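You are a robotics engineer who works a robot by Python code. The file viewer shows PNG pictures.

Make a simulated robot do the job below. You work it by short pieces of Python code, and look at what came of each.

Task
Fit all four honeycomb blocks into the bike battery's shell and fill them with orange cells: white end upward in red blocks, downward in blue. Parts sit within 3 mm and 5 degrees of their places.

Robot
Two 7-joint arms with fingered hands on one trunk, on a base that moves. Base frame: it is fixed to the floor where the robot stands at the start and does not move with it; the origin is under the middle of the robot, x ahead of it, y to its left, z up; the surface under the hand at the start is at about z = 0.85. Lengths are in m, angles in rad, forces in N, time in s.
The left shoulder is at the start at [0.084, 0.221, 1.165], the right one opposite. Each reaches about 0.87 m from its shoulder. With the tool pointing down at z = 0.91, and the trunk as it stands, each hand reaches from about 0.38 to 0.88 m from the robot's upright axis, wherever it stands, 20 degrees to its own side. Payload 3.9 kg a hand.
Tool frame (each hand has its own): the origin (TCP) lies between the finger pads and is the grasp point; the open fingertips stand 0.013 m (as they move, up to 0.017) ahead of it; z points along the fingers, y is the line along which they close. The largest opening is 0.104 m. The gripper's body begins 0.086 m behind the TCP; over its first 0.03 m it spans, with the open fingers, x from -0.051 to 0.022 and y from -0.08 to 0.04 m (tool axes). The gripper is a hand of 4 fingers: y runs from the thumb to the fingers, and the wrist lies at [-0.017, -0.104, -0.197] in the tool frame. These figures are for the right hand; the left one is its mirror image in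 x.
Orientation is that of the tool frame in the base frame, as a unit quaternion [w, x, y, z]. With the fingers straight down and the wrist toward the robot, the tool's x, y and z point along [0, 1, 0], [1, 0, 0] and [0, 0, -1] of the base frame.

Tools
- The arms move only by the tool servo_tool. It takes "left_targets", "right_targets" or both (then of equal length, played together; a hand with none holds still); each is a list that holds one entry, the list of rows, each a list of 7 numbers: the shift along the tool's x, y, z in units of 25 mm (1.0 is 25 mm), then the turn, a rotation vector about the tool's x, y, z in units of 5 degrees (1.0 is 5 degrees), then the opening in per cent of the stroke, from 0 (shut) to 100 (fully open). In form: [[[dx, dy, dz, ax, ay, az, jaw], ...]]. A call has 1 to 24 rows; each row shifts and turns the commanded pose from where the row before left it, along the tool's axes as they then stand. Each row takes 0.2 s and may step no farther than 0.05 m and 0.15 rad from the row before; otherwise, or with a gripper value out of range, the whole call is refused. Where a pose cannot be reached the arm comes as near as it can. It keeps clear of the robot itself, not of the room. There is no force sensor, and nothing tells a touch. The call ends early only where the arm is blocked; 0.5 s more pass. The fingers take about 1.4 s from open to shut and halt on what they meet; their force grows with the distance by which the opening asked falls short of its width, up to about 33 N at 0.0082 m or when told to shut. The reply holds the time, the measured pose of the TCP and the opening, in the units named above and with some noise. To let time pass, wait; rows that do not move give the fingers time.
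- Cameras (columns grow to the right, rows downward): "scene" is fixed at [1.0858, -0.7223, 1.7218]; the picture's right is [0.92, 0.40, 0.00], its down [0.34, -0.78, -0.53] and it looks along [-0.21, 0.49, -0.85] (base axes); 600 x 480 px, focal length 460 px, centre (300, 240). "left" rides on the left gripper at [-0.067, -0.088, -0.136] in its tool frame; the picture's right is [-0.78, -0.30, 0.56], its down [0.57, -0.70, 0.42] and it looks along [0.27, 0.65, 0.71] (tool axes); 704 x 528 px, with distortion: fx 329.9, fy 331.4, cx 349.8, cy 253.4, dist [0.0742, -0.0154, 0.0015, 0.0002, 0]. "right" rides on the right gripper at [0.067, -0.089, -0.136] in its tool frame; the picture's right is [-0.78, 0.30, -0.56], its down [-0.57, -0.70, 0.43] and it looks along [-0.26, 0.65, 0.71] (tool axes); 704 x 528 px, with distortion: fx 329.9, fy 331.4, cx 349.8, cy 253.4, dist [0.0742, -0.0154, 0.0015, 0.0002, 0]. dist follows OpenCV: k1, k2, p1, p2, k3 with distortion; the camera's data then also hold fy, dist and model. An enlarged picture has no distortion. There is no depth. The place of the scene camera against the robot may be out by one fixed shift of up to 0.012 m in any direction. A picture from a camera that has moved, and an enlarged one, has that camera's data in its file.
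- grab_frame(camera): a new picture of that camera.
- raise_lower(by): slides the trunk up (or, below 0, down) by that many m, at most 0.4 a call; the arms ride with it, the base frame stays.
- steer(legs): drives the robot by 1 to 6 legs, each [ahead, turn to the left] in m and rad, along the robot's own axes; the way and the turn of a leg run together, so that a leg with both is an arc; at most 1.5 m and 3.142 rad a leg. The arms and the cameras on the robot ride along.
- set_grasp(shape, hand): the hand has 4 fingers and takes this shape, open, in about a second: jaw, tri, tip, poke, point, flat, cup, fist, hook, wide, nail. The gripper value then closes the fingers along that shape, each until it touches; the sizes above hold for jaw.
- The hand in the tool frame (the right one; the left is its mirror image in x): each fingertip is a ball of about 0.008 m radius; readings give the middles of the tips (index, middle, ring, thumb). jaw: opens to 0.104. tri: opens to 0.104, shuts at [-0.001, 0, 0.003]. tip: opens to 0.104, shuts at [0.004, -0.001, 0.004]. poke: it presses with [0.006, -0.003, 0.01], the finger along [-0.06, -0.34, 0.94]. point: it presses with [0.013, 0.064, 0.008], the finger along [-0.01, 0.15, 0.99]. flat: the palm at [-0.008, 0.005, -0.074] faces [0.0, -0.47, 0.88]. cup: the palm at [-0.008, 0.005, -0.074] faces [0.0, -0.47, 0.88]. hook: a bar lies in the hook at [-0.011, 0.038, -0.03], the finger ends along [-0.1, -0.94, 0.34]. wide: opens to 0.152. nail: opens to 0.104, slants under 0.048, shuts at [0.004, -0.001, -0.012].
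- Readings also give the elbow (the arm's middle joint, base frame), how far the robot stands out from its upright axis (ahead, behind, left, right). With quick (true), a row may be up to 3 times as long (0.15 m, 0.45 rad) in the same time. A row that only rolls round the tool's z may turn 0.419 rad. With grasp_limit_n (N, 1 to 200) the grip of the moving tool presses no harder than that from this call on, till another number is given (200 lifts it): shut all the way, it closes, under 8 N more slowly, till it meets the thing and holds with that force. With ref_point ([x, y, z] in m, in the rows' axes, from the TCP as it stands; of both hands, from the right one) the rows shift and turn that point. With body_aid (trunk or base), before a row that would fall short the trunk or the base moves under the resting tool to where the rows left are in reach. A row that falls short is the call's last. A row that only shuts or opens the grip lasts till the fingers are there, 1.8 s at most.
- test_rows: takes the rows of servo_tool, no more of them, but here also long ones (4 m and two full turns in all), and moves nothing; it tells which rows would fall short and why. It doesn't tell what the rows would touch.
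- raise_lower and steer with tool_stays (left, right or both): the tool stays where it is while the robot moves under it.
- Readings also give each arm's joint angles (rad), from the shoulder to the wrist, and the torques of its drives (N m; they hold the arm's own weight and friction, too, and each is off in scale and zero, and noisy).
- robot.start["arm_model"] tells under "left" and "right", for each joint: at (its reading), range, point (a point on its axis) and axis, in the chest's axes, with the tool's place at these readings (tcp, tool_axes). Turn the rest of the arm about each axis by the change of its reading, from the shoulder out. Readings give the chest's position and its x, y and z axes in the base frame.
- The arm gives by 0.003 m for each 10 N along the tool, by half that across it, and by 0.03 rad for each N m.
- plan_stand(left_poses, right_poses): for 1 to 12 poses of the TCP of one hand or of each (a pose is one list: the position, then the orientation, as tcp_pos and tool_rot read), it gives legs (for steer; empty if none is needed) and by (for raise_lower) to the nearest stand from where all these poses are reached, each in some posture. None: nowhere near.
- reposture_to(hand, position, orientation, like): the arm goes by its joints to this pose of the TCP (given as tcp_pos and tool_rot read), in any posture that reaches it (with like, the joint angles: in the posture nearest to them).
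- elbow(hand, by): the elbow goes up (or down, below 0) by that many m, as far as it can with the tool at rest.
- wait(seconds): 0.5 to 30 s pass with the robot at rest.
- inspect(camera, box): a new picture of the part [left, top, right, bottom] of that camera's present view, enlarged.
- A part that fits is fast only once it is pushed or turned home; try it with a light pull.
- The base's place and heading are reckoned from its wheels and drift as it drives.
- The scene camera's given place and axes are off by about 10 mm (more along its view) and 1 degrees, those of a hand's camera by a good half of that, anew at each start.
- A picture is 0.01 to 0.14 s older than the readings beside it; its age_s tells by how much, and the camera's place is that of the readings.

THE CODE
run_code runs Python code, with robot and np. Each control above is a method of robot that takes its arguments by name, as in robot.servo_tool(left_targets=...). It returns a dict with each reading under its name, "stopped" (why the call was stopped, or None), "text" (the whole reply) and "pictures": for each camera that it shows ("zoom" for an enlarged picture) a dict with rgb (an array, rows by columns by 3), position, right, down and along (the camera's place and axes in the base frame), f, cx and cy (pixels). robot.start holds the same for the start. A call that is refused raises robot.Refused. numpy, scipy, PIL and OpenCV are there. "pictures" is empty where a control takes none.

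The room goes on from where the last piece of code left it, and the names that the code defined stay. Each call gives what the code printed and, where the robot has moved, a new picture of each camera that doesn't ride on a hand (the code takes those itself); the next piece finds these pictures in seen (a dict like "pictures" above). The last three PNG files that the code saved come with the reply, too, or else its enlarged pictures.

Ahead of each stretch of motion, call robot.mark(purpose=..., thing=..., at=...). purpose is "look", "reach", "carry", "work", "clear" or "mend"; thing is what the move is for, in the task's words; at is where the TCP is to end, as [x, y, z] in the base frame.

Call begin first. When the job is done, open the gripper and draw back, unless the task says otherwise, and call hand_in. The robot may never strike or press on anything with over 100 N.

Request:
begin()

```text
The code runs in /workdir/runs/start0.
t: 0.0
left_tcp_pos: [0.5762, 0.0795, 1.0523]
left_tool_rot: [-0.001, 0.707, 0.707, 0.0]
left_grip_width: 0.1037
left_shape: jaw
left_fingertips: [[-0.0123, 0.0583, 0.0031], [0.0103, 0.0598, 0.0033], [0.0347, 0.0604, -0.0003], [0.0004, -0.0595, 0.0006]]
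left_joint angles: [0.771, 0.154, -0.353, 1.95, 0.134, -2.007, 0.611]
left_joint torques: [19.49, -0.49, 3.46, 3.73, -1.3, 0.46, 0.02]
left_elbow: [0.3024, 0.2269, 0.9733]
right_tcp_pos: [0.4906, -0.368, 1.182]
right_tool_rot: [0.001, 0.708, 0.707, 0.001]
right_grip_width: 0.1036
right_shape: jaw
right_fingertips: [[0.0118, 0.0585, 0.003], [-0.0106, 0.0601, 0.0045], [-0.0345, 0.0591, 0.0005], [-0.0004, -0.0602, 0.0011]]
right_joint angles: [-0.108, 1.761, 0.639, 2.098, 1.648, -1.386, 0.616]
right_joint torques: [8.01, 10.48, 7.23, -3.71, -1.16, 0.77, 0.0]
right_elbow: [0.0884, -0.504, 1.2312]
trunk travel left (down, up): [-0.613, 0.327]
robot x, y, heading: [-0.0003, -0.0, 0.001]
stands out: [0.654, 0.235, 0.295, 0.578]
chest position: [-0.001, 0.0009, 1.1598]
chest axes: [[1.0, 0.0, -0.0002], [0.0, 1.0, 0.0001], [0.0002, -0.0001, 1.0]]
at 0 s; pictures: scene
```

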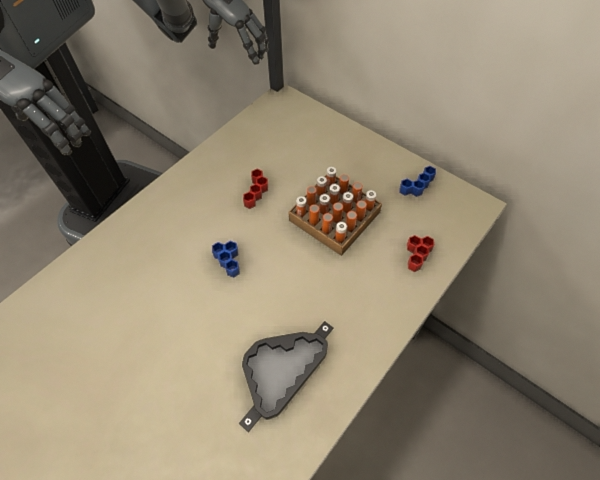

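```python
import numpy as np, cv2
from PIL import Image
print(robot.start.keys())
p=robot.start['pictures']['scene']
print({k:v for k,v in p.items() if k!='rgb'})
print(robot.start['arm_model'])
Z={}
for n,b in dict(shell=[220,310,345,435],tray=[280,150,390,260],lb=[195,155,325,285]).items():
    r=robot.inspect(camera='scene',box=b)
    Z[n]=r['pictures']['zoom']
    print(r['text'], Z[n]['rgb'].shape, {k:v for k,v in Z[n].items() if k!='rgb'})
```

```text
dict_keys(['stopped', 'text', 't', 'left_tcp_pos', 'left_tool_rot', 'left_grip_width', 'left_shape', 'left_fingertips', 'left_joint angles', 'left_joint torques', 'left_elbow', 'right_tcp_pos', 'right_tool_rot', 'right_grip_width', 'right_shape', 'right_fingertips', 'right_joint angles', 'right_joint torques', 'right_elbow', 'trunk travel left (down, up)', 'robot x, y, heading', 'stands out', 'chest position', 'chest axes', 'pictures', 'arm_model'])
{'position': array([ 1.0858, -0.7223,  1.7218]), 'right': array([0.9181, 0.3963, 0.    ]), 'down': array([ 0.3358, -0.7781, -0.5309]), 'along': array([-0.2104,  0.4874, -0.8474]), 'f': 460.2, 'cx': 300.0, 'cy': 240.0, 'age_s': 0.05}
{'left': {'at': [0.77074, 0.15411, -0.35325, 1.94883, 0.13474, -2.00748, 0.61069], 'range': [[-1.15192, 2.96706], [-0.40143, 2.56563], [-2.56563, 2.56563], [0.03491, 2.51327], [-2.86234, 2.86234], [-2.00713, 2.00713], [-3.00197, 3.00197]], 'point': [[0.0698, 0.1537, 0.0001], [0.0841, 0.2215, 0.0056], [0.1439, 0.2276, -0.0569], [0.3025, 0.2262, -0.1863], [0.3655, 0.1656, -0.1145], [0.4721, 0.0957, 0.0886], [0.5052, 0.0957, 0.0446]], 'axis': [[0.0, -0.9554, -0.2954], [0.7173, -0.2058, 0.6657], [-0.6894, -0.0708, 0.7209], [-0.3431, -0.8445, -0.4111], [-0.3385, 0.5195, -0.7846], [-0.4578, -0.8194, -0.345], [-0.6018, 0.0, 0.7986]], 'slides': [False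, False, False, False, False, False, False], 'tcp': [0.5766, 0.0789, -0.108], 'tool_axes': [[-0.0001, 1.0, -0.0001], [1.0, 0.0001, 0.0], [0.0, -0.0001, -1.0]]}, 'right': {'at': [-0.10804, 1.76086, 0.63931, 2.09736, 1.64811, -1.38632, 0.6168], 'range': [[-1.15192, 2.96706], [-0.40143, 2.56563], [-2.56563, 2.56563], [0.03491, 2.51327], [-2.86234, 2.86234], [-2.00713, 2.00713], [-3.00197, 3.00197]], 'point': [[0.0698, -0.1534, 0.0001], [0.0676, -0.2229, 0.0002], [0.0666, -0.308, 0.0167], [0.0898, -0.5042, 0.0699], [0.1843, -0.4663, 0.1191], [0.3867, -0.3849, 0.2186], [0.4199, -0.3849, 0.1748]], 'axis': [[0.0, -0.9553, 0.2956], [-0.9942, 0.0319, 0.1029], [-0.0119, -0.9818, 0.1896], [-0.5073, 0.1693, 0.845], [0.7509, 0.5679, 0.337], [0.4608, -0.8162, 0.3487], [0.6028, -0.0006, -0.7979]], 'slides': [False, False, False, False, False, False, False], 'tcp': [0.4914, -0.3682, 0.0222], 'tool_axes': [[0.0009, 1.0, -0.0001], [1.0, -0.0009, 0.0012], [0.0012, -0.0001, -1.0]]}}
3.84 times; it has an f, cx and cy of its own (480, 600, 3) {'position': array([ 1.0858, -0.7223,  1.7218]), 'right': array([0.9181, 0.3963, 0.    ]), 'down': array([ 0.3358, -0.7781, -0.5309]), 'along': array([-0.2104,  0.4874, -0.8474]), 'f': 1767.2, 'cx': 367.2, 'cy': -268.8, 'age_s': 0.05}
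4.36 times; it has an f, cx and cy of its own (480, 600, 3) {'position': array([ 1.0858, -0.7223,  1.7218]), 'right': array([0.9181, 0.3963, 0.    ]), 'down': array([ 0.3358, -0.7781, -0.5309]), 'along': array([-0.2104,  0.4874, -0.8474]), 'f': 2008.1, 'cx': 147.3, 'cy': 392.7, 'age_s': 0.05}
3.69 times; it has an f, cx and cy of its own (480, 600, 3) {'position': array([ 1.0858, -0.7223,  1.7218]), 'right': array([0.9181, 0.3963, 0.    ]), 'down': array([ 0.3358, -0.7781, -0.5309]), 'along': array([-0.2104,  0.4874, -0.8474]), 'f': 1699.2, 'cx': 447.7, 'cy': 313.8, 'age_s': 0.05}
at 0 s; pictures: 002_zoom.png, 003_zoom.png, 004_zoom.png
```

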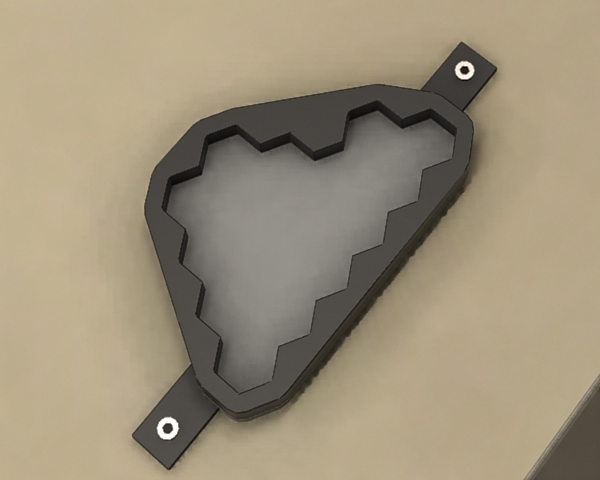

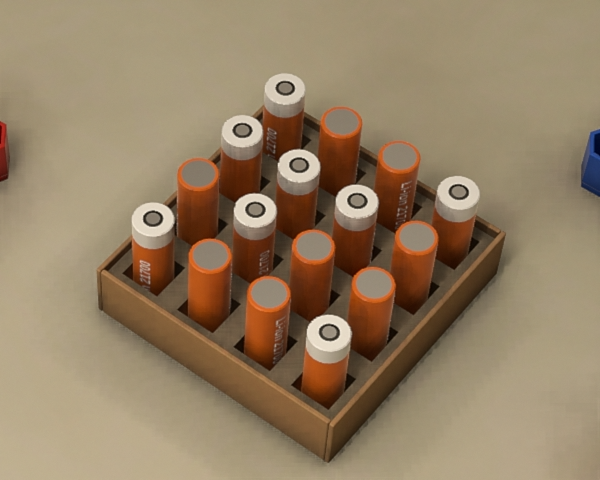

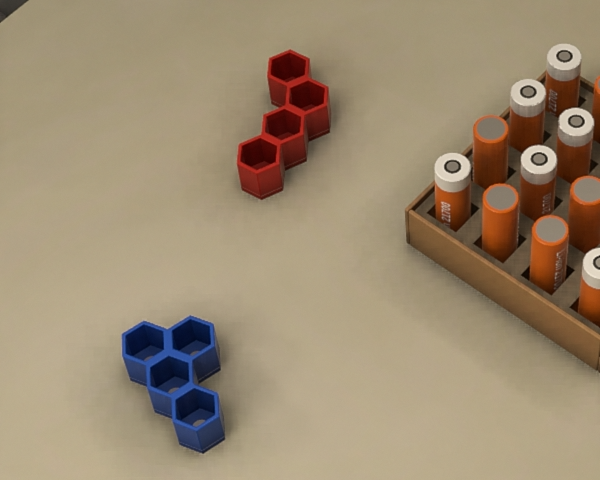

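```python
def save(n,pic,scale=1):
    im=Image.fromarray(pic['rgb'] if isinstance(pic,dict) else pic)
    if scale!=1: im=im.resize((int(im.width*scale),int(im.height*scale)),Image.LANCZOS)
    im.save(n+'.png')
r=robot.inspect(camera='scene',box=[350,155,480,285]); Z['rb']=r['pictures']['zoom']; save('rb',Z['rb'])
L0=robot.grab_frame(camera='left')['pictures']['left']; save('L0',L0)
R0=robot.grab_frame(camera='right')['pictures']['right']; save('R0',R0)
for P in (L0,R0): print({k:v for k,v in P.items() if k!='rgb'})
```

```text
{'position': array([0.4891, 0.0118, 1.188 ]), 'right': array([-0.2959, -0.7761, -0.557 ]), 'down': array([-0.7003,  0.5727, -0.426 ]), 'along': array([ 0.6497,  0.264 , -0.713 ]), 'f': 329.9, 'cx': 349.8, 'cy': 253.4, 'fy': 331.4, 'dist': array([ 0.0742, -0.0154,  0.0015,  0.0002,  0.    ]), 'model': 'radial', 'age_s': 0.044}
{'position': array([ 0.4026, -0.302 ,  1.3191]), 'right': array([ 0.2959, -0.776 ,  0.557 ]), 'down': array([-0.7004, -0.5728, -0.4258]), 'along': array([ 0.6495, -0.2641, -0.713 ]), 'f': 329.9, 'cx': 349.8, 'cy': 253.4, 'fy': 331.4, 'dist': array([ 0.0742, -0.0154,  0.0015,  0.0002,  0.    ]), 'model': 'radial', 'age_s': 0.045}
at 0 s; pictures: rb.png, L0.png, R0.png
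```

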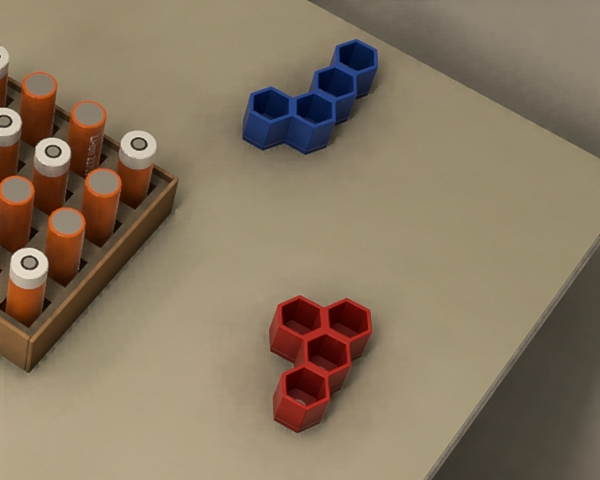

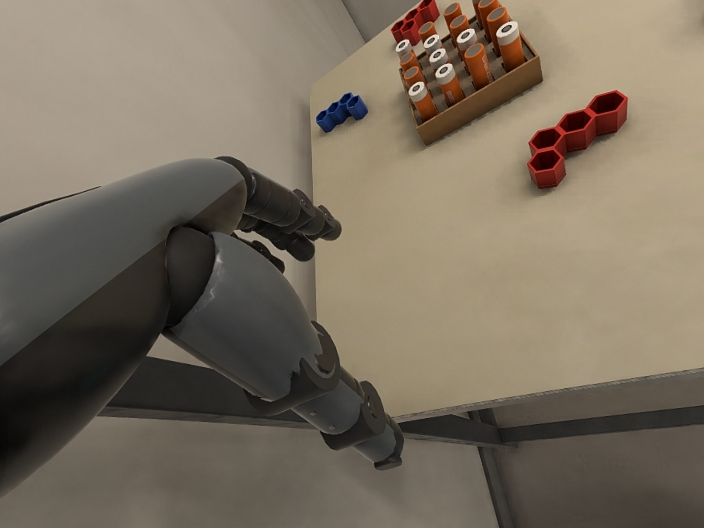

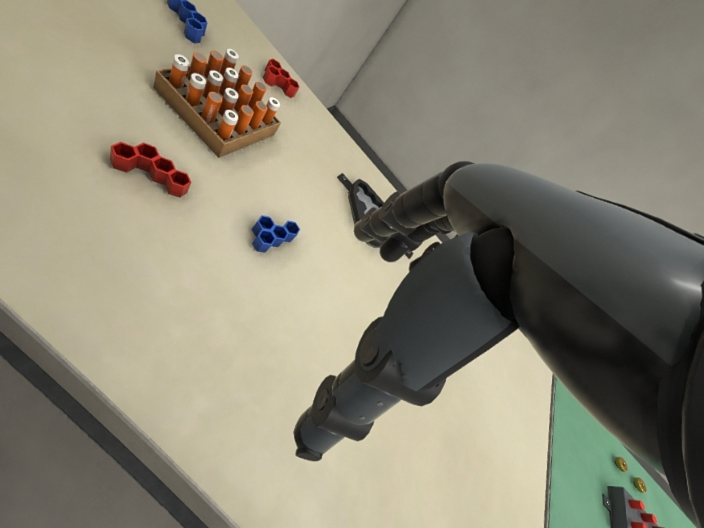

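```python
def ray(P,u,v):
    if 'dist' in P and P.get('dist') is not None:
        K=np.array([[P['f'],0,P['cx']],[0,P.get('fy',P['f']),P['cy']],[0,0,1.]])
        x,y=cv2.undistortPoints(np.array([[[u,v]]],float),K,np.array(P['dist']))[0,0]
    else:
        x,y=(u-P['cx'])/P['f'],(v-P['cy'])/P.get('fy',P['f'])
    d=np.array(P['along'])+x*np.array(P['right'])+y*np.array(P['down'])
    return np.array(P['position']),d/np.linalg.norm(d)
def onz(P,u,v,z):
    o,d=ray(P,u,v); return o+d*(z-o[2])/d[2]
def proj(P,X):
    X=np.atleast_2d(X)-np.array(P['position'])
    c=np.stack([X@P['right'],X@P['down'],X@P['along']],1)
    if 'dist' in P and P.get('dist') is not None:
        K=np.array([[P['f'],0,P['cx']],[0,P.get('fy',P['f']),P['cy']],[0,0,1.]])
        return cv2.projectPoints(c,np.zeros(3),np.zeros(3),K,np.array(P['dist']))[0][:,0]
    return np.stack([P['cx']+P['f']*c[:,0]/c[:,2],P['cy']+P.get('fy',P['f'])*c[:,1]/c[:,2]],1)
def tri(obs):
    A=np.zeros((3,3));b=np.zeros(3);R=[]
    for P,u,v in obs:
        o,d=ray(P,u,v);M=np.eye(3)-np.outer(d,d);A+=M;b+=M@o;R.append((o,M))
    X=np.linalg.solve(A,b)
    return X,[round(float(np.linalg.norm(M@(X-o))),4) for o,M in R]
def zoom(cam,box):
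    return robot.inspect(camera=cam,box=[int(round(b)) for b in box])['pictures']['zoom']
def zc(cam,u,v,w=100):
    h=w*(0.8 if cam=='scene' else .75)
    return zoom(cam,[u-w/2,v-h/2,u+w/2,v+h/2])
Z['S_shell']=zoom('scene',[230,315,340,435])
Z['L_tray']=zoom('left',[380,0,580,150])
Z['R_tray']=zoom('right',[145,40,305,160])
save('a',Z['S_shell'],2);save('b',Z['L_tray'],1.5);save('c',Z['R_tray'],1.5)
for k in ['S_shell','L_tray','R_tray']: print(k,Z[k]['rgb'].shape,{k:v for k,v in Z[k].items() if k!='rgb'})
```

```text
S_shell (480, 600, 3) {'position': array([ 1.0858, -0.7223,  1.7218]), 'right': array([0.9181, 0.3963, 0.    ]), 'down': array([ 0.3358, -0.7781, -0.5309]), 'along': array([-0.2104,  0.4874, -0.8474]), 'f': 1840.8, 'cx': 360.0, 'cy': -300.0, 'age_s': 0.05}
L_tray (525, 704, 3) {'position': array([0.4891, 0.0118, 1.188 ]), 'right': array([-0.2959, -0.7761, -0.557 ]), 'down': array([-0.7003,  0.5727, -0.426 ]), 'along': array([ 0.6497,  0.264 , -0.713 ]), 'f': 1197.8, 'cx': -104.7, 'cy': 886.6, 'age_s': 0.044}
R_tray (525, 704, 3) {'position': array([ 0.4026, -0.302 ,  1.3191]), 'right': array([ 0.2959, -0.776 ,  0.557 ]), 'down': array([-0.7004, -0.5728, -0.4258]), 'along': array([ 0.6495, -0.2641, -0.713 ]), 'f': 1484.2, 'cx': 898.1, 'cy': 932.4, 'age_s': 0.045}
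at 0 s; pictures: a.png, b.png, c.png
```

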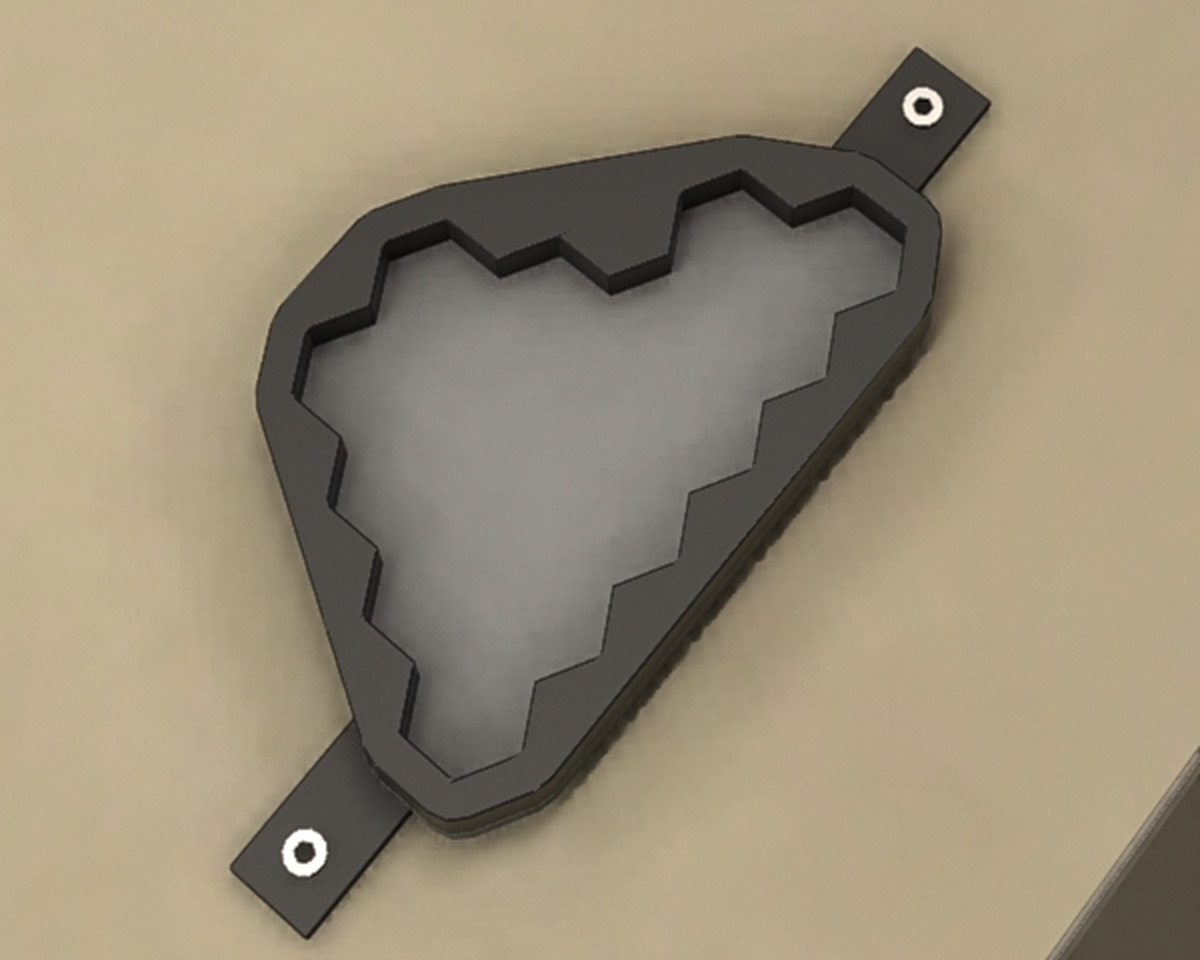

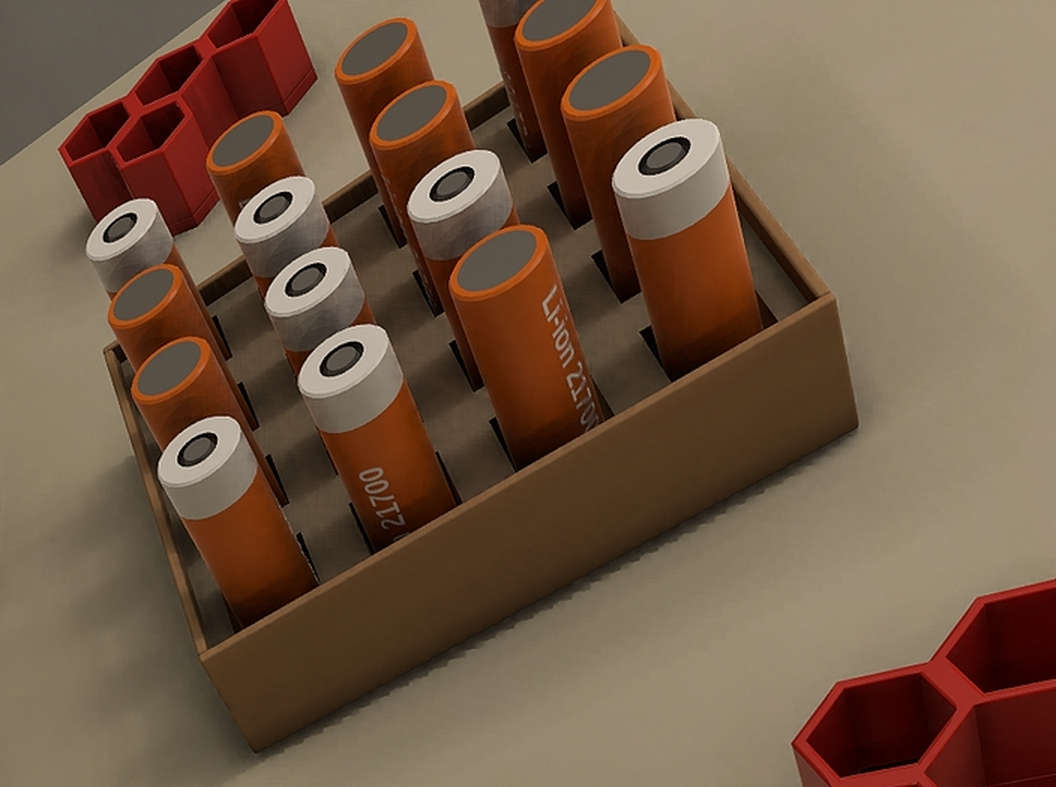

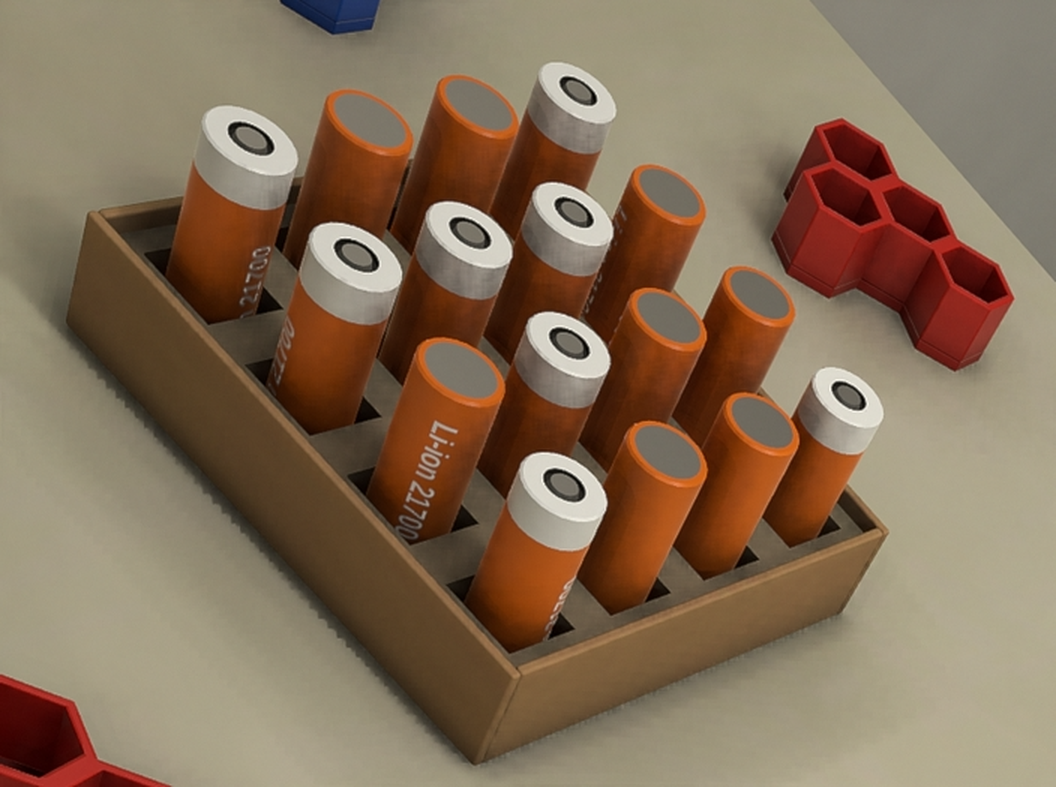

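```python
cR={(0,0):(249,141),(0,1):(355,257),(0,2):(459,372),(0,3):(562,487),(1,0):(369,121),(1,1):(469,235),(1,2):(568,344),(1,3):(665,454),(2,0):(476,105),(2,1):(572,213),(2,2):(667,319),(2,3):(761,424),(3,0):(577,92),(3,1):(669,195),(3,2):(758,295),(3,3):(846,396)}
cS={(0,0):(284,90),(0,1):(242,131),(0,2):(198,174),(0,3):(152,219),(1,0):(341,122),(1,1):(298,166),(1,2):(255,210),(1,3):(210,255),(2,0):(399,157),(2,1):(356,201),(2,2):(313,246),(2,3):(268,294),(3,0):(457,193),(3,1):(416,238),(3,2):(373,285),(3,3):(328,333)}
cL={(0,0):(200,452),(0,1):(344,361),(0,2):(497,262),(0,3):(666,157),(1,0):(170,369),(1,1):(307,282),(1,2):(454,186),(1,3):(611,80),(2,0):(143,293),(2,1):(274,208),(2,2):(413,113),(3,0):(122,228),(3,1):(244,141),(3,2):(376,49)}
np.set_printoptions(precision=4,suppress=True,linewidth=160)
for k in cR:
    o=[(Z['R_tray'],cR[k][0]/1.5,cR[k][1]/1.5),(Z['tray'],*cS[k])]
    if k in cL:o.append((Z['L_tray'],cL[k][0]/1.5,cL[k][1]/1.5))
    print(k,tri(o), tri([o[0],o[-1]]))
Z['S_r1']=zc('scene',256,188);Z['S_b1']=zc('scene',226,258);Z['S_b2']=zc('scene',418,182);Z['S_r2']=zc('scene',421,252)
def crop(P): return P['rgb']
im=np.vstack([np.hstack([Z['S_r1']['rgb'],Z['S_b2']['rgb']]),np.hstack([Z['S_b1']['rgb'],Z['S_r2']['rgb']])]); save('a',im)
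Z['L_r1']=zc('left',577,138,140); Z['R_r1']=zc('right',150,168,120); Z['R_b1']=zc('right',275,232,120); Z['L_b2']=zc('left',342,112,120)
save('b',np.hstack([Z['L_r1']['rgb'],Z['R_r1']['rgb']])); save('c',np.hstack([Z['L_b2']['rgb'],Z['R_b1']['rgb']]))
```

```text
(0, 0) (array([ 0.8814, -0.0642,  0.9244]), [0.0038, 0.0024, 0.0057]) (array([ 0.8902, -0.0625,  0.9189]), [0.0039, 0.0039])
(0, 1) (array([ 0.8718, -0.0987,  0.9247]), [0.0038, 0.0024, 0.0055]) (array([ 0.8803, -0.0977,  0.9192]), [0.0037, 0.0037])
(0, 2) (array([ 0.8622, -0.1332,  0.925 ]), [0.0037, 0.0027, 0.0059]) (array([ 0.8704, -0.1326,  0.9197]), [0.0039, 0.0039])
(0, 3) (array([ 0.8523, -0.168 ,  0.9249]), [0.0034, 0.003, 0.006]) (array([ 0.8602, -0.1678,  0.9198]), [0.0038, 0.0038])
(1, 0) (array([ 0.916 , -0.0735,  0.9251]), [0.0042, 0.0022, 0.0058]) (array([ 0.9252, -0.072 ,  0.9196]), [0.0042, 0.0042])
(1, 1) (array([ 0.9062, -0.1082,  0.9245]), [0.004, 0.0025, 0.006]) (array([ 0.9156, -0.1072,  0.919 ]), [0.0041, 0.0041])
(1, 2) (array([ 0.8967, -0.1427,  0.9247]), [0.0037, 0.0026, 0.0058]) (array([ 0.9053, -0.1423,  0.9195]), [0.0039, 0.0039])
(1, 3) (array([ 0.8868, -0.1773,  0.9251]), [0.0038, 0.0027, 0.006]) (array([ 0.8947, -0.1773,  0.9203]), [0.0042, 0.0042])
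(2, 0) (array([ 0.9506, -0.0828,  0.9251]), [0.0044, 0.0022, 0.0063]) (array([ 0.959 , -0.0816,  0.9206]), [0.0048, 0.0048])
(2, 1) (array([ 0.9406, -0.1175,  0.9248]), [0.0042, 0.0024, 0.0062]) (array([ 0.9497, -0.1167,  0.9198]), [0.0045, 0.0045])
(2, 2) (array([ 0.9309, -0.1522,  0.925 ]), [0.0041, 0.0025, 0.0061]) (array([ 0.9397, -0.1519,  0.9201]), [0.0044, 0.0044])
(2, 3) (array([ 0.9189, -0.1892,  0.9238]), [0.0007, 0.0007]) (array([ 0.9189, -0.1892,  0.9238]), [0.0007, 0.0007])
(3, 0) (array([ 0.9849, -0.0925,  0.9245]), [0.0044, 0.0022, 0.0063]) (array([ 0.9942, -0.0914,  0.9197]), [0.0047, 0.0047])
(3, 1) (array([ 0.9755, -0.1272,  0.9246]), [0.0045, 0.0023, 0.0065]) (array([ 0.985 , -0.1265,  0.9196]), [0.0048, 0.0048])
(3, 2) (array([ 0.9658, -0.1617,  0.9246]), [0.0039, 0.0027, 0.0063]) (array([ 0.9744, -0.1613,  0.9202]), [0.0045, 0.0045])
(3, 3) (array([ 0.9534, -0.1982,  0.923 ]), [0.0005, 0.0005]) (array([ 0.9534, -0.1982,  0.923 ]), [0.0005, 0.0005])
at 0 s; pictures: a.png, b.png, c.png
```

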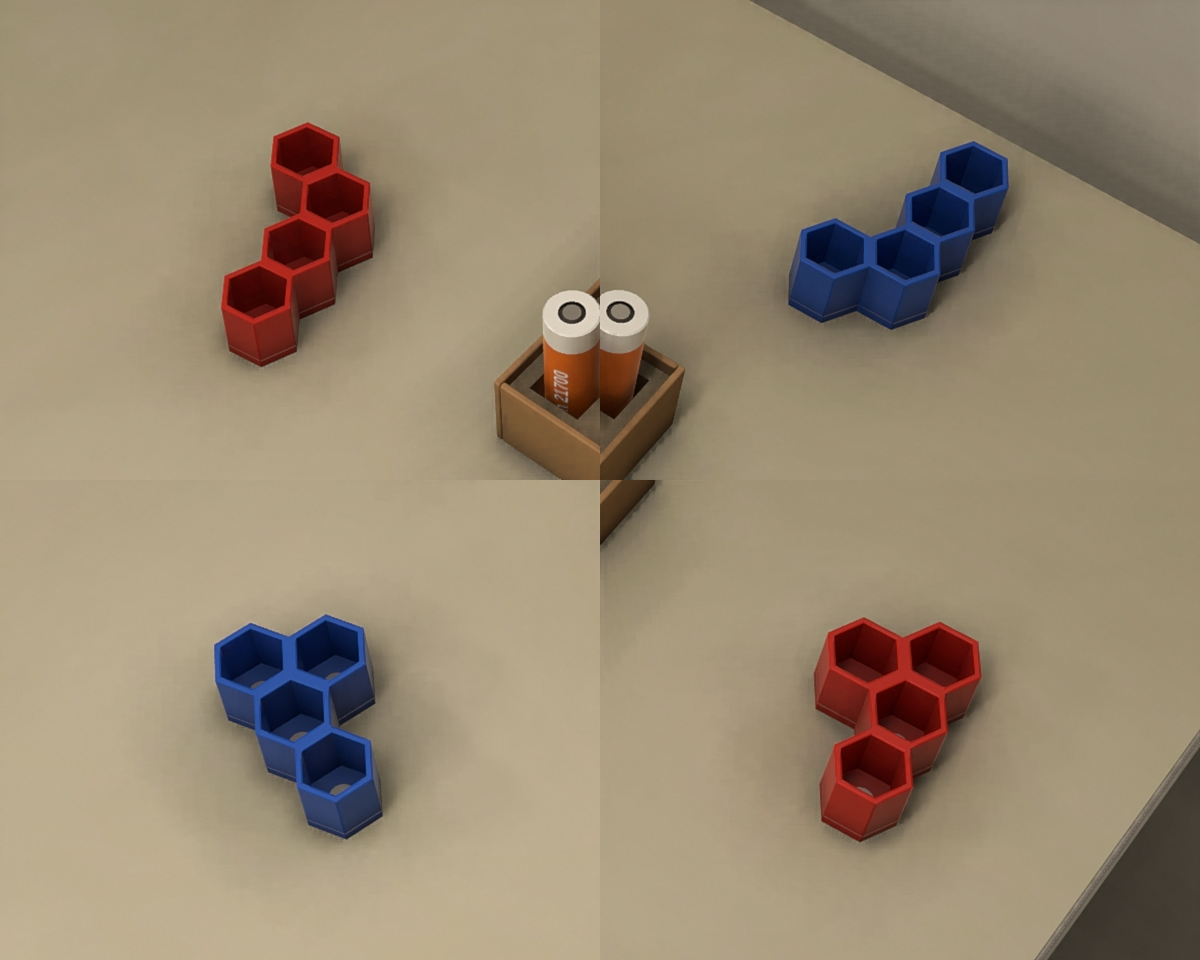

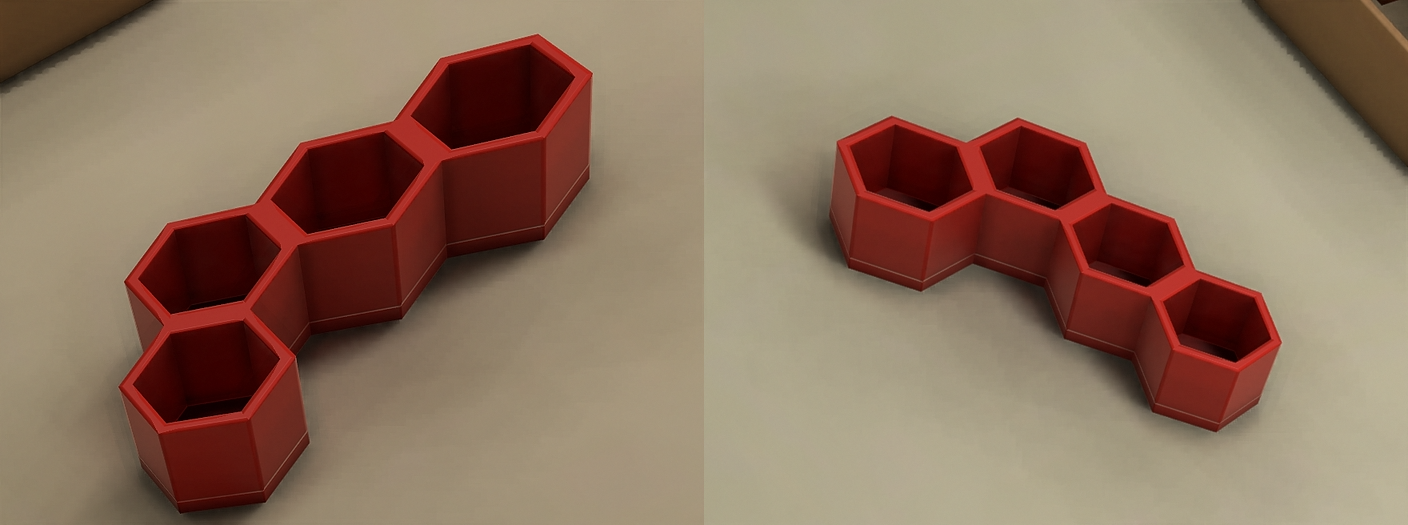

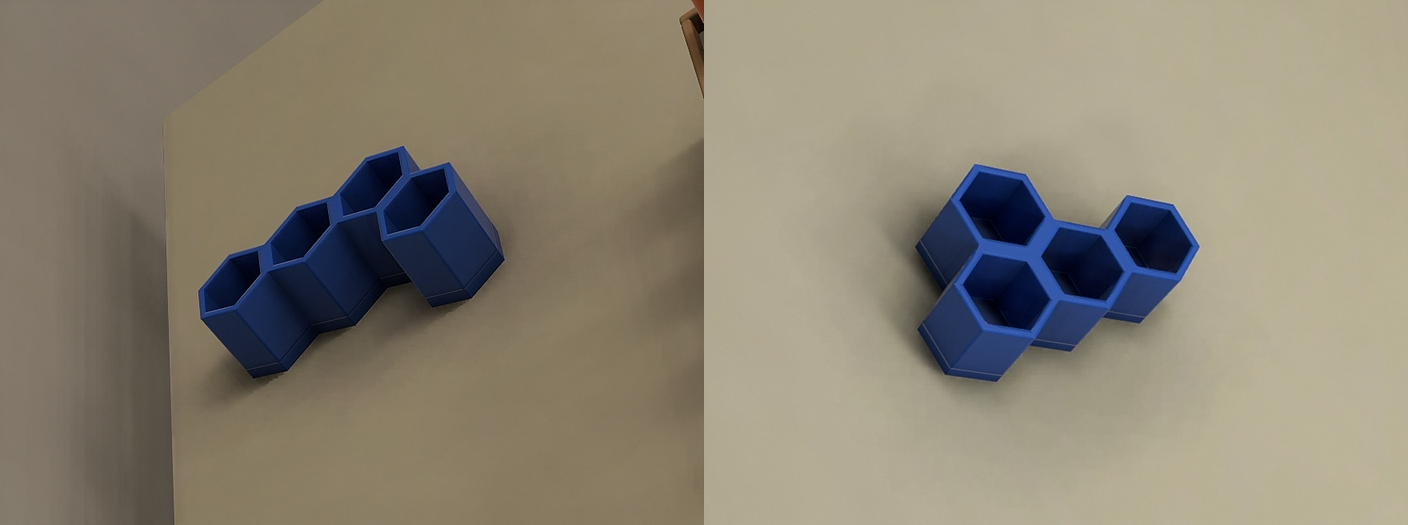

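```python
sv=[(853,186),(907,228),(897,291),(836,313),(826,377),(763,402),(752,468),(689,493),(678,560),(613,586),(601,655),(535,682),(523,752),(452,780),(400,733),(413,662),(363,616),(376,547),(328,504),(340,437),(293,396),(306,331),(370,306),(383,243),(447,219),(498,260),(559,236),(610,277),(669,253),(680,192),(742,169),(792,209)]
SV=np.array([onz(Z['S_shell'],u/2,v/2,0.865) for u,v in sv])
print(SV); print(np.linalg.norm(np.diff(SV,axis=0),axis=1))
bc=dict(r1=[(306,151),(336,198),(297,243),(258,290)],b2=[(374,169),(339,210),(304,254),(236,246)],b1=[(249,173),(327,164),(292,226),(335,278)],r2=[(263,167),(340,172),(307,228),(267,282)])
BC={k:np.array([onz(Z['S_'+k],u,v,0.88) for u,v in c]) for k,c in bc.items()}
for k in BC: print(k,BC[k],np.linalg.norm(np.diff(BC[k],axis=0),axis=1))
import matplotlib; matplotlib.use('Agg')
import matplotlib.pyplot as plt
plt.figure(figsize=(10,10))
plt.plot(-SV[:,1],SV[:,0],'k.-')
for k in BC: plt.plot(-BC[k][:,1],BC[k][:,0],k[0]+'o',ms=18); plt.text(-BC[k][0,1],BC[k][0,0],k)
for k in cS:
    X=onz(Z['tray'],*cS[k],0.924); plt.plot(-X[1],X[0],'o',color='orange',ms=14); plt.text(-X[1],X[0],str(k))
plt.axis('equal');plt.grid();plt.savefig('a.png')
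```

```text
[[ 0.9917 -0.423   0.865 ]
 [ 1.0076 -0.4276  0.865 ]
 [ 1.0112 -0.443   0.865 ]
 [ 0.9999 -0.4537  0.865 ]
 [ 1.0036 -0.4689  0.865 ]
 [ 0.9923 -0.4802  0.865 ]
 [ 0.996  -0.4955  0.865 ]
 [ 0.9848 -0.5066  0.865 ]
 [ 0.9886 -0.5216  0.865 ]
 [ 0.9774 -0.5328  0.865 ]
 [ 0.9811 -0.5479  0.865 ]
 [ 0.9699 -0.5592  0.865 ]
 [ 0.9738 -0.574   0.865 ]
 [ 0.9619 -0.5856  0.865 ]
 [ 0.9468 -0.5812  0.865 ]
 [ 0.9428 -0.5661  0.865 ]
 [ 0.9279 -0.5615  0.865 ]
 [ 0.9237 -0.5464  0.865 ]
 [ 0.9092 -0.542   0.865 ]
 [ 0.9048 -0.5269  0.865 ]
 [ 0.8904 -0.5226  0.865 ]
 [ 0.8862 -0.5075  0.865 ]
 [ 0.8974 -0.4961  0.865 ]
 [ 0.8934 -0.4809  0.865 ]
 [ 0.905  -0.4695  0.865 ]
 [ 0.9206 -0.4738  0.865 ]
 [ 0.9315 -0.4626  0.865 ]
 [ 0.9469 -0.467   0.865 ]
 [ 0.9575 -0.456   0.865 ]
 [ 0.9538 -0.441   0.865 ]
 [ 0.9653 -0.4297  0.865 ]
 [ 0.9803 -0.4342  0.865 ]]
[0.0166 0.0158 0.0156 0.0156 0.016  0.0157 0.0157 0.0155 0.0159 0.0155 0.0159 0.0153 0.0167 0.0157 0.0156 0.0156 0.0157 0.0152 0.0157 0.0151 0.0157 0.0161
 0.0156 0.0163 0.0162 0.0156 0.016  0.0152 0.0154 0.0161 0.0157]
r1 [[ 0.7088 -0.1066  0.88  ]
 [ 0.7301 -0.1234  0.88  ]
 [ 0.726  -0.1495  0.88  ]
 [ 0.7225 -0.1759  0.88  ]] [0.0271 0.0264 0.0266]
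b2 [[1.0843 0.0656 0.88  ]
 [1.0771 0.0395 0.88  ]
 [1.0705 0.0126 0.88  ]
 [1.045  0.0059 0.88  ]] [0.027  0.0278 0.0263]
b1 [[ 0.7216 -0.3239  0.88  ]
 [ 0.7454 -0.3095  0.88  ]
 [ 0.7461 -0.3371  0.88  ]
 [ 0.7698 -0.3496  0.88  ]] [0.0278 0.0276 0.0268]
r2 [[ 1.1043 -0.1395  0.88  ]
 [ 1.1302 -0.1306  0.88  ]
 [ 1.1256 -0.1581  0.88  ]
 [ 1.1186 -0.1851  0.88  ]] [0.0275 0.0279 0.0279]
Traceback (most recent call last):
  File "code5", line 8, in <module>
    import matplotlib; matplotlib.use('Agg')
    ^^^^^^^^^^^^^^^^^
ModuleNotFoundError: No module named 'matplotlib'
at 0 s; pictures: none, as the robot has not moved
```

```python
import itertools
from scipy.optimize import least_squares
from scipy.spatial.transform import Rotation as Rot
def R2(a): return np.array([[np.cos(a),-np.sin(a)],[np.sin(a),np.cos(a)]])
PITCH=0.027
def ax2xy(q,r,p=PITCH): return np.array([q+r*0.5,r*np.sqrt(3)/2])*p
# shell lattice: q along long side (toward +y), r toward -x
a0=np.arctan2(*(SV[2]-SV[12])[[1,0]]); print('shell angle',np.degrees(a0))
c0=(SV[12,:2]+SV[15,:2])/2
cells=[]
for q in range(-4,8):
    for r in range(-1,6):
        X=c0+R2(a0)@ax2xy(q,r)
        if cv2.pointPolygonTest(SV[:,:2].astype(np.float32),(float(X[0]),float(X[1])),False)>0: cells.append((q,r))
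print(len(cells),cells)
def rot60(c,n):
    q,r=c
    for _ in range(n%6): q,r=-r,q+r
    return (q,r)
BS={};BP={}
line=dict(r1=(3,1),b2=(0,2),b1=(3,0),r2=(3,1))
for k in BC:
    i,j=line[k]; d=BC[k][j,:2]-BC[k][i,:2]; a=np.arctan2(d[1],d[0]); o=(BC[k][j,:2]+BC[k][i,:2])/2
    s=[]
    for X in BC[k]:
        l=R2(-a)@(X[:2]-o)/PITCH; r=round(l[1]/(np.sqrt(3)/2)); q=round(l[0]-r*.5); s.append((int(q),int(r)))
    BS[k]=s;BP[k]=np.array([*o,a]); print(k,s,o,np.degrees(a))
pl={}
for k in BS:
    pl[k]=[]
    for n in range(6):
        s=[rot60(c,n) for c in BS[k]]
        for t in cells:
            ss=[(c[0]+t[0],c[1]+t[1]) for c in s]
            if all(c in cells for c in ss): pl[k].append((n,t,frozenset(ss)))
sols=[]
for combo in itertools.product(*[pl[k] for k in BS]):
    if len(frozenset().union(*[c[2] for c in combo]))==16: sols.append(dict(zip(BS,combo)))
for s in sols:
    print('---')
    for k in s: print(k,s[k][0],s[k][1],sorted(s[k][2]),'turn',(np.degrees(a0-BP[k][2])+60*s[k][0]+180)%360-180)
```

```text
shell angle 74.08897534564488
16 [(0, 0), (0, 1), (0, 2), (0, 3), (1, 0), (1, 1), (1, 2), (1, 3), (2, 0), (2, 1), (2, 2), (3, 0), (3, 1), (4, 0), (4, 1), (5, 0)]
r1 [(1, 1), (1, 0), (0, 0), (-1, 0)] [ 0.7263 -0.1497] 81.6751242891779
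b2 [(-1, 0), (0, 0), (1, 0), (2, -1)] [1.0774 0.0391] -104.6747987842381
b1 [(1, 0), (1, -1), (0, 0), (-1, 0)] [ 0.7457 -0.3368] 151.85476433555985
r2 [(0, 1), (1, 0), (0, 0), (-1, 0)] [ 1.1244 -0.1578] 77.96518273659383
---
r1 5 (2, 2) [(1, 3), (2, 2), (3, 1), (4, 1)] turn -67.58614894353303
b2 3 (4, 0) [(2, 1), (3, 0), (4, 0), (5, 0)] turn -1.2362258701169822
b1 1 (0, 2) [(0, 1), (0, 2), (0, 3), (1, 2)] turn -17.765788989914938
r2 0 (1, 0) [(0, 0), (1, 0), (1, 1), (2, 0)] turn -3.876207390948963
at 0 s; pictures: none, as the robot has not moved
```

```python
S0=robot.start['pictures']['scene']
for n,(u,v) in dict(nearleft=(287,86),farleft=(506,204),near_r=(0,301),far_r=(311,479),post=(277,90)).items(): print(n,onz(S0,u,v,0.85))
for n,(u,v) in dict(e1=(400,416),e2=(703,368),e3=(311,300),e4=(310,92)).items(): print('L',n,onz(L0,u,v,0.85))
for n,(u,v) in dict(e1=(2,300),e2=(240,527),g1=(553,380),g2=(548,527)).items(): print('R',n,onz(R0,u,v,0.85))
AM=robot.start['arm_model']
def fk(hand,q,full=False):
    m=AM[hand];Rm=np.eye(3);t=np.zeros(3);pts=[];axs=[]
    for i in range(7):
        a=np.array(m['axis'][i]);a=a/np.linalg.norm(a);p=np.array(m['point'][i])
        pts.append(Rm@p+t);axs.append(Rm@a)
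        Ri=Rot.from_rotvec(a*(q[i]-m['at'][i])).as_matrix()
        t=Rm@(p-Ri@p)+t;Rm=Rm@Ri
    P=Rm@np.array(m['tcp'])+t;A=Rm@np.array(m['tool_axes']).T
    return (P,A,np.array(pts),np.array(axs)) if full else (P,A)
def Rdown(psi):
    c,s=np.cos(np.radians(psi)),np.sin(np.radians(psi))
    return np.array([[-s,c,0],[c,s,0],[0,0,-1.]]).T
def ik(hand,P,A,q0,it=60,marg=0.08):
    rg=np.array(AM[hand]['range']);q=np.array(q0,float);lo,hi=rg[:,0]+marg,rg[:,1]-marg
    for _ in range(it):
        p,a,pts,axs=fk(hand,q,True)
        e=np.r_[P-p,0.3*Rot.from_matrix(A@a.T).as_rotvec()]
        if np.linalg.norm(e)<3e-4:break
        J=np.vstack([np.cross(axs,p-pts).T,0.3*axs.T])
        for _ in range(2):
            dq=J.T@np.linalg.solve(J@J.T+4e-4*np.eye(6),e)
            bl=((q<=lo+1e-6)&(dq<0))|((q>=hi-1e-6)&(dq>0))
            if not bl.any():break
            J[:,bl]=0
        dq*=min(1,0.4/np.abs(dq).max());q=np.clip(q+dq,lo,hi)
    return q,np.linalg.norm(e)
import time
t0=time.time()
q0=AM['right']['at']
for (x,y) in [(0.45,0),(0.45,-0.2),(0.6,0.1),(0.6,-0.1),(0.6,-0.3),(0.7,0.1),(0.7,-0.1),(0.7,-0.3),(0.78,0),(0.78,-0.2)]:
    ok=[]
    for sg in (1,-1):
        q=q0
        for psi in range(0,sg*181,sg*10):
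            q,e=ik('right',np.array([x,y,0.88-1.16]),Rdown(psi),q)
            if e<1e-3: ok.append(psi)
    print(x,y,(min(ok),max(ok),len(set(ok))) if ok else None)
print(time.time()-t0)
```

```text
nearleft [0.6319 0.2365 0.85  ]
farleft [1.2744 0.0627 0.85  ]
near_r [ 0.3597 -0.6027  0.85  ]
far_r [ 1.0749 -0.6503  0.85  ]
post [0.613  0.2101 0.85  ]
L e1 [0.5798 0.1548 0.85  ]
L e2 [ 0.5193 -0.0675  0.85  ]
L e3 [0.7692 0.2198 0.85  ]
L e4 [1.2691 0.074  0.85  ]
R e1 [ 0.4958 -0.1484  0.85  ]
R e2 [ 0.4042 -0.4813  0.85  ]
R g1 [ 0.8971 -1.119   0.85  ]
R g2 [ 0.5777 -1.0429  0.85  ]
0.45 0 None
0.45 -0.2 (0, 80, 9)
0.6 0.1 None
0.6 -0.1 None
0.6 -0.3 None
0.7 0.1 None
0.7 -0.1 None
0.7 -0.3 None
0.78 0 None
0.78 -0.2 None
21.505280017852783
at 0 s; pictures: none, as the robot has not moved
```

```python
save('a',zoom('scene',[0,0,330,264]),1.6)
save('b',zoom('left',[100,300,704,528]),1.6)
save('c',zoom('scene',[150,0,290,112]),1.5)
```

```text
at 0 s; pictures: a.png, b.png, c.png
```

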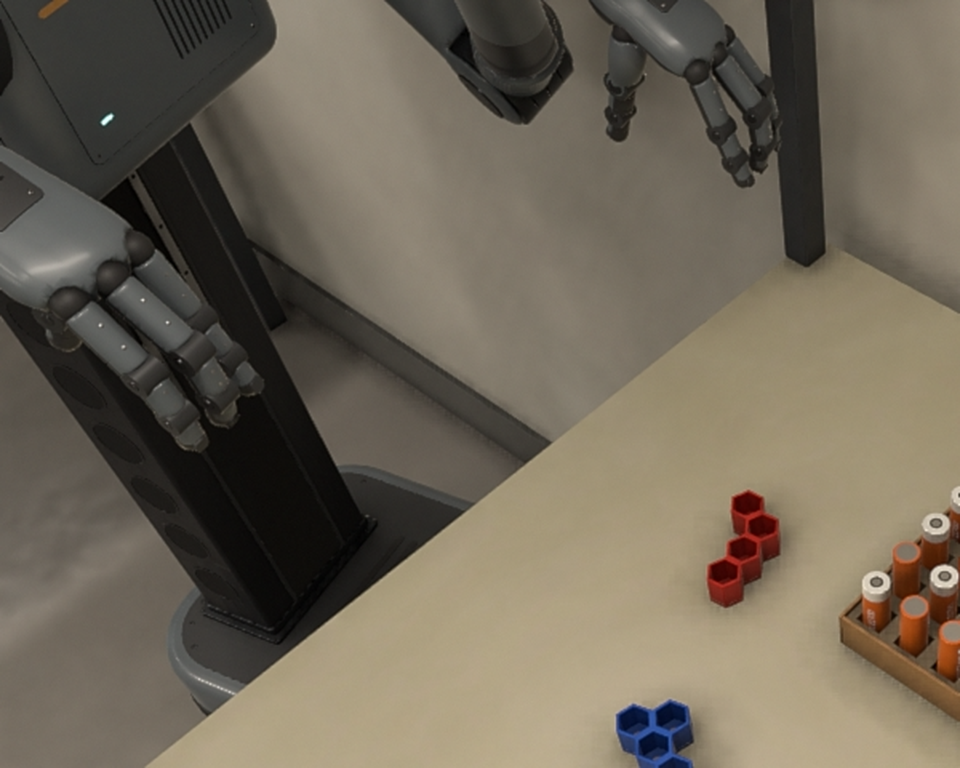

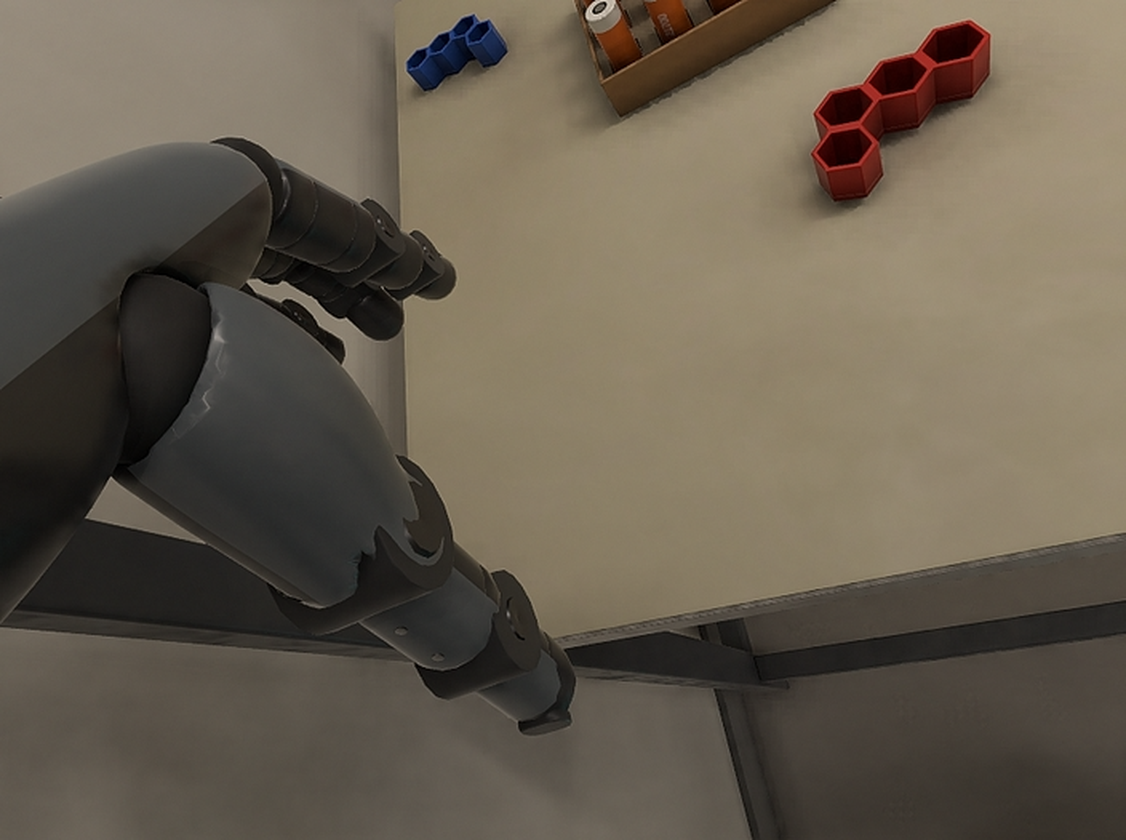

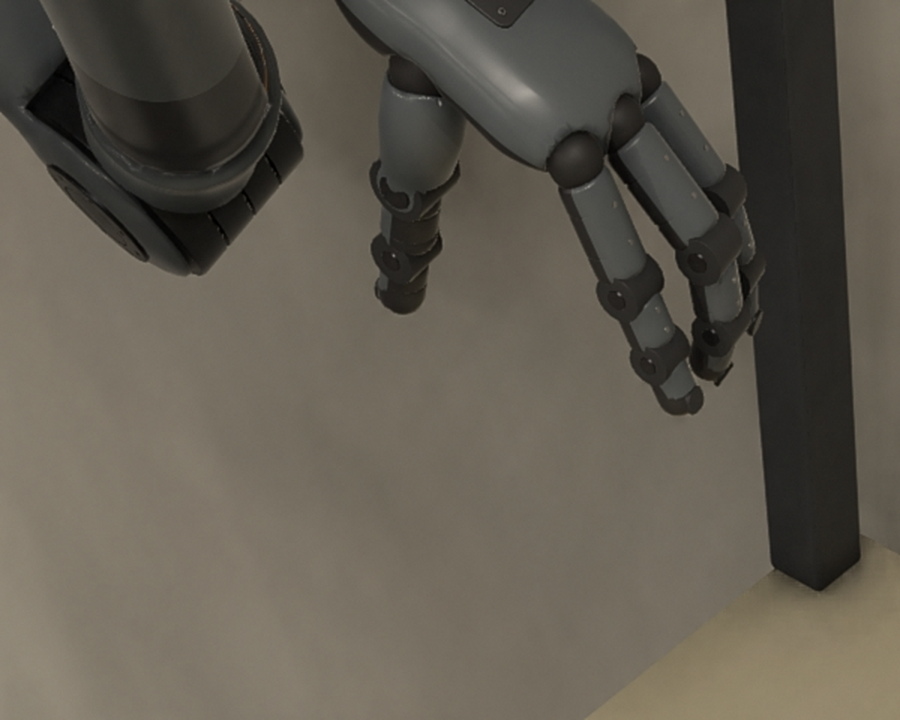

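```python
q0=AM['right']['at']
print(fk('right',q0,True))
for (x,y) in [(0.6,-0.3),(0.6,-0.1),(0.7,-0.1)]:
    q,e=ik('right',np.array([x,y,0.88-1.16]),Rdown(0),q0); print(q,e,fk('right',q)[0])
    print(robot.plan_stand(right_poses=[[x,y,0.88,0,0.7071,0.7071,0]])['text'])
```

```text
(array([ 0.4914, -0.3682,  0.0222]), array([[ 0.0009,  1.    ,  0.0012],
       [ 1.    , -0.0009, -0.0001],
       [-0.0001,  0.0012, -1.    ]]), array([[ 0.0698, -0.1534,  0.0001],
       [ 0.0676, -0.2229,  0.0002],
       [ 0.0666, -0.308 ,  0.0167],
       [ 0.0898, -0.5042,  0.0699],
       [ 0.1843, -0.4663,  0.1191],
       [ 0.3867, -0.3849,  0.2186],
       [ 0.4199, -0.3849,  0.1748]]), array([[ 0.    , -0.9553,  0.2956],
       [-0.9942,  0.0319,  0.1029],
       [-0.0119, -0.9818,  0.1896],
       [-0.5073,  0.1693,  0.845 ],
       [ 0.7509,  0.5679,  0.337 ],
       [ 0.4608, -0.8162,  0.3487],
       [ 0.6028, -0.0006, -0.7979]]))
[-1.0719  2.4856  0.5188  1.905   0.7923 -0.3286  1.6243] 0.014863879878796232 [ 0.5896 -0.3039 -0.2708]
legs: []
by: 0.0
[-1.0719  2.4856  0.7783  2.1808  0.7522 -0.5957  1.7957] 0.10152819931884222 [ 0.5444 -0.1575 -0.2279]
legs: []
by: 0.0
[-1.0719  2.4856  0.7877  2.0405  0.8205 -0.4856  1.6938] 0.1622764672860241 [ 0.593  -0.1808 -0.2032]
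legs: [[0.075, 0.0]]
by: 0.0
at 0 s; pictures: scene
```

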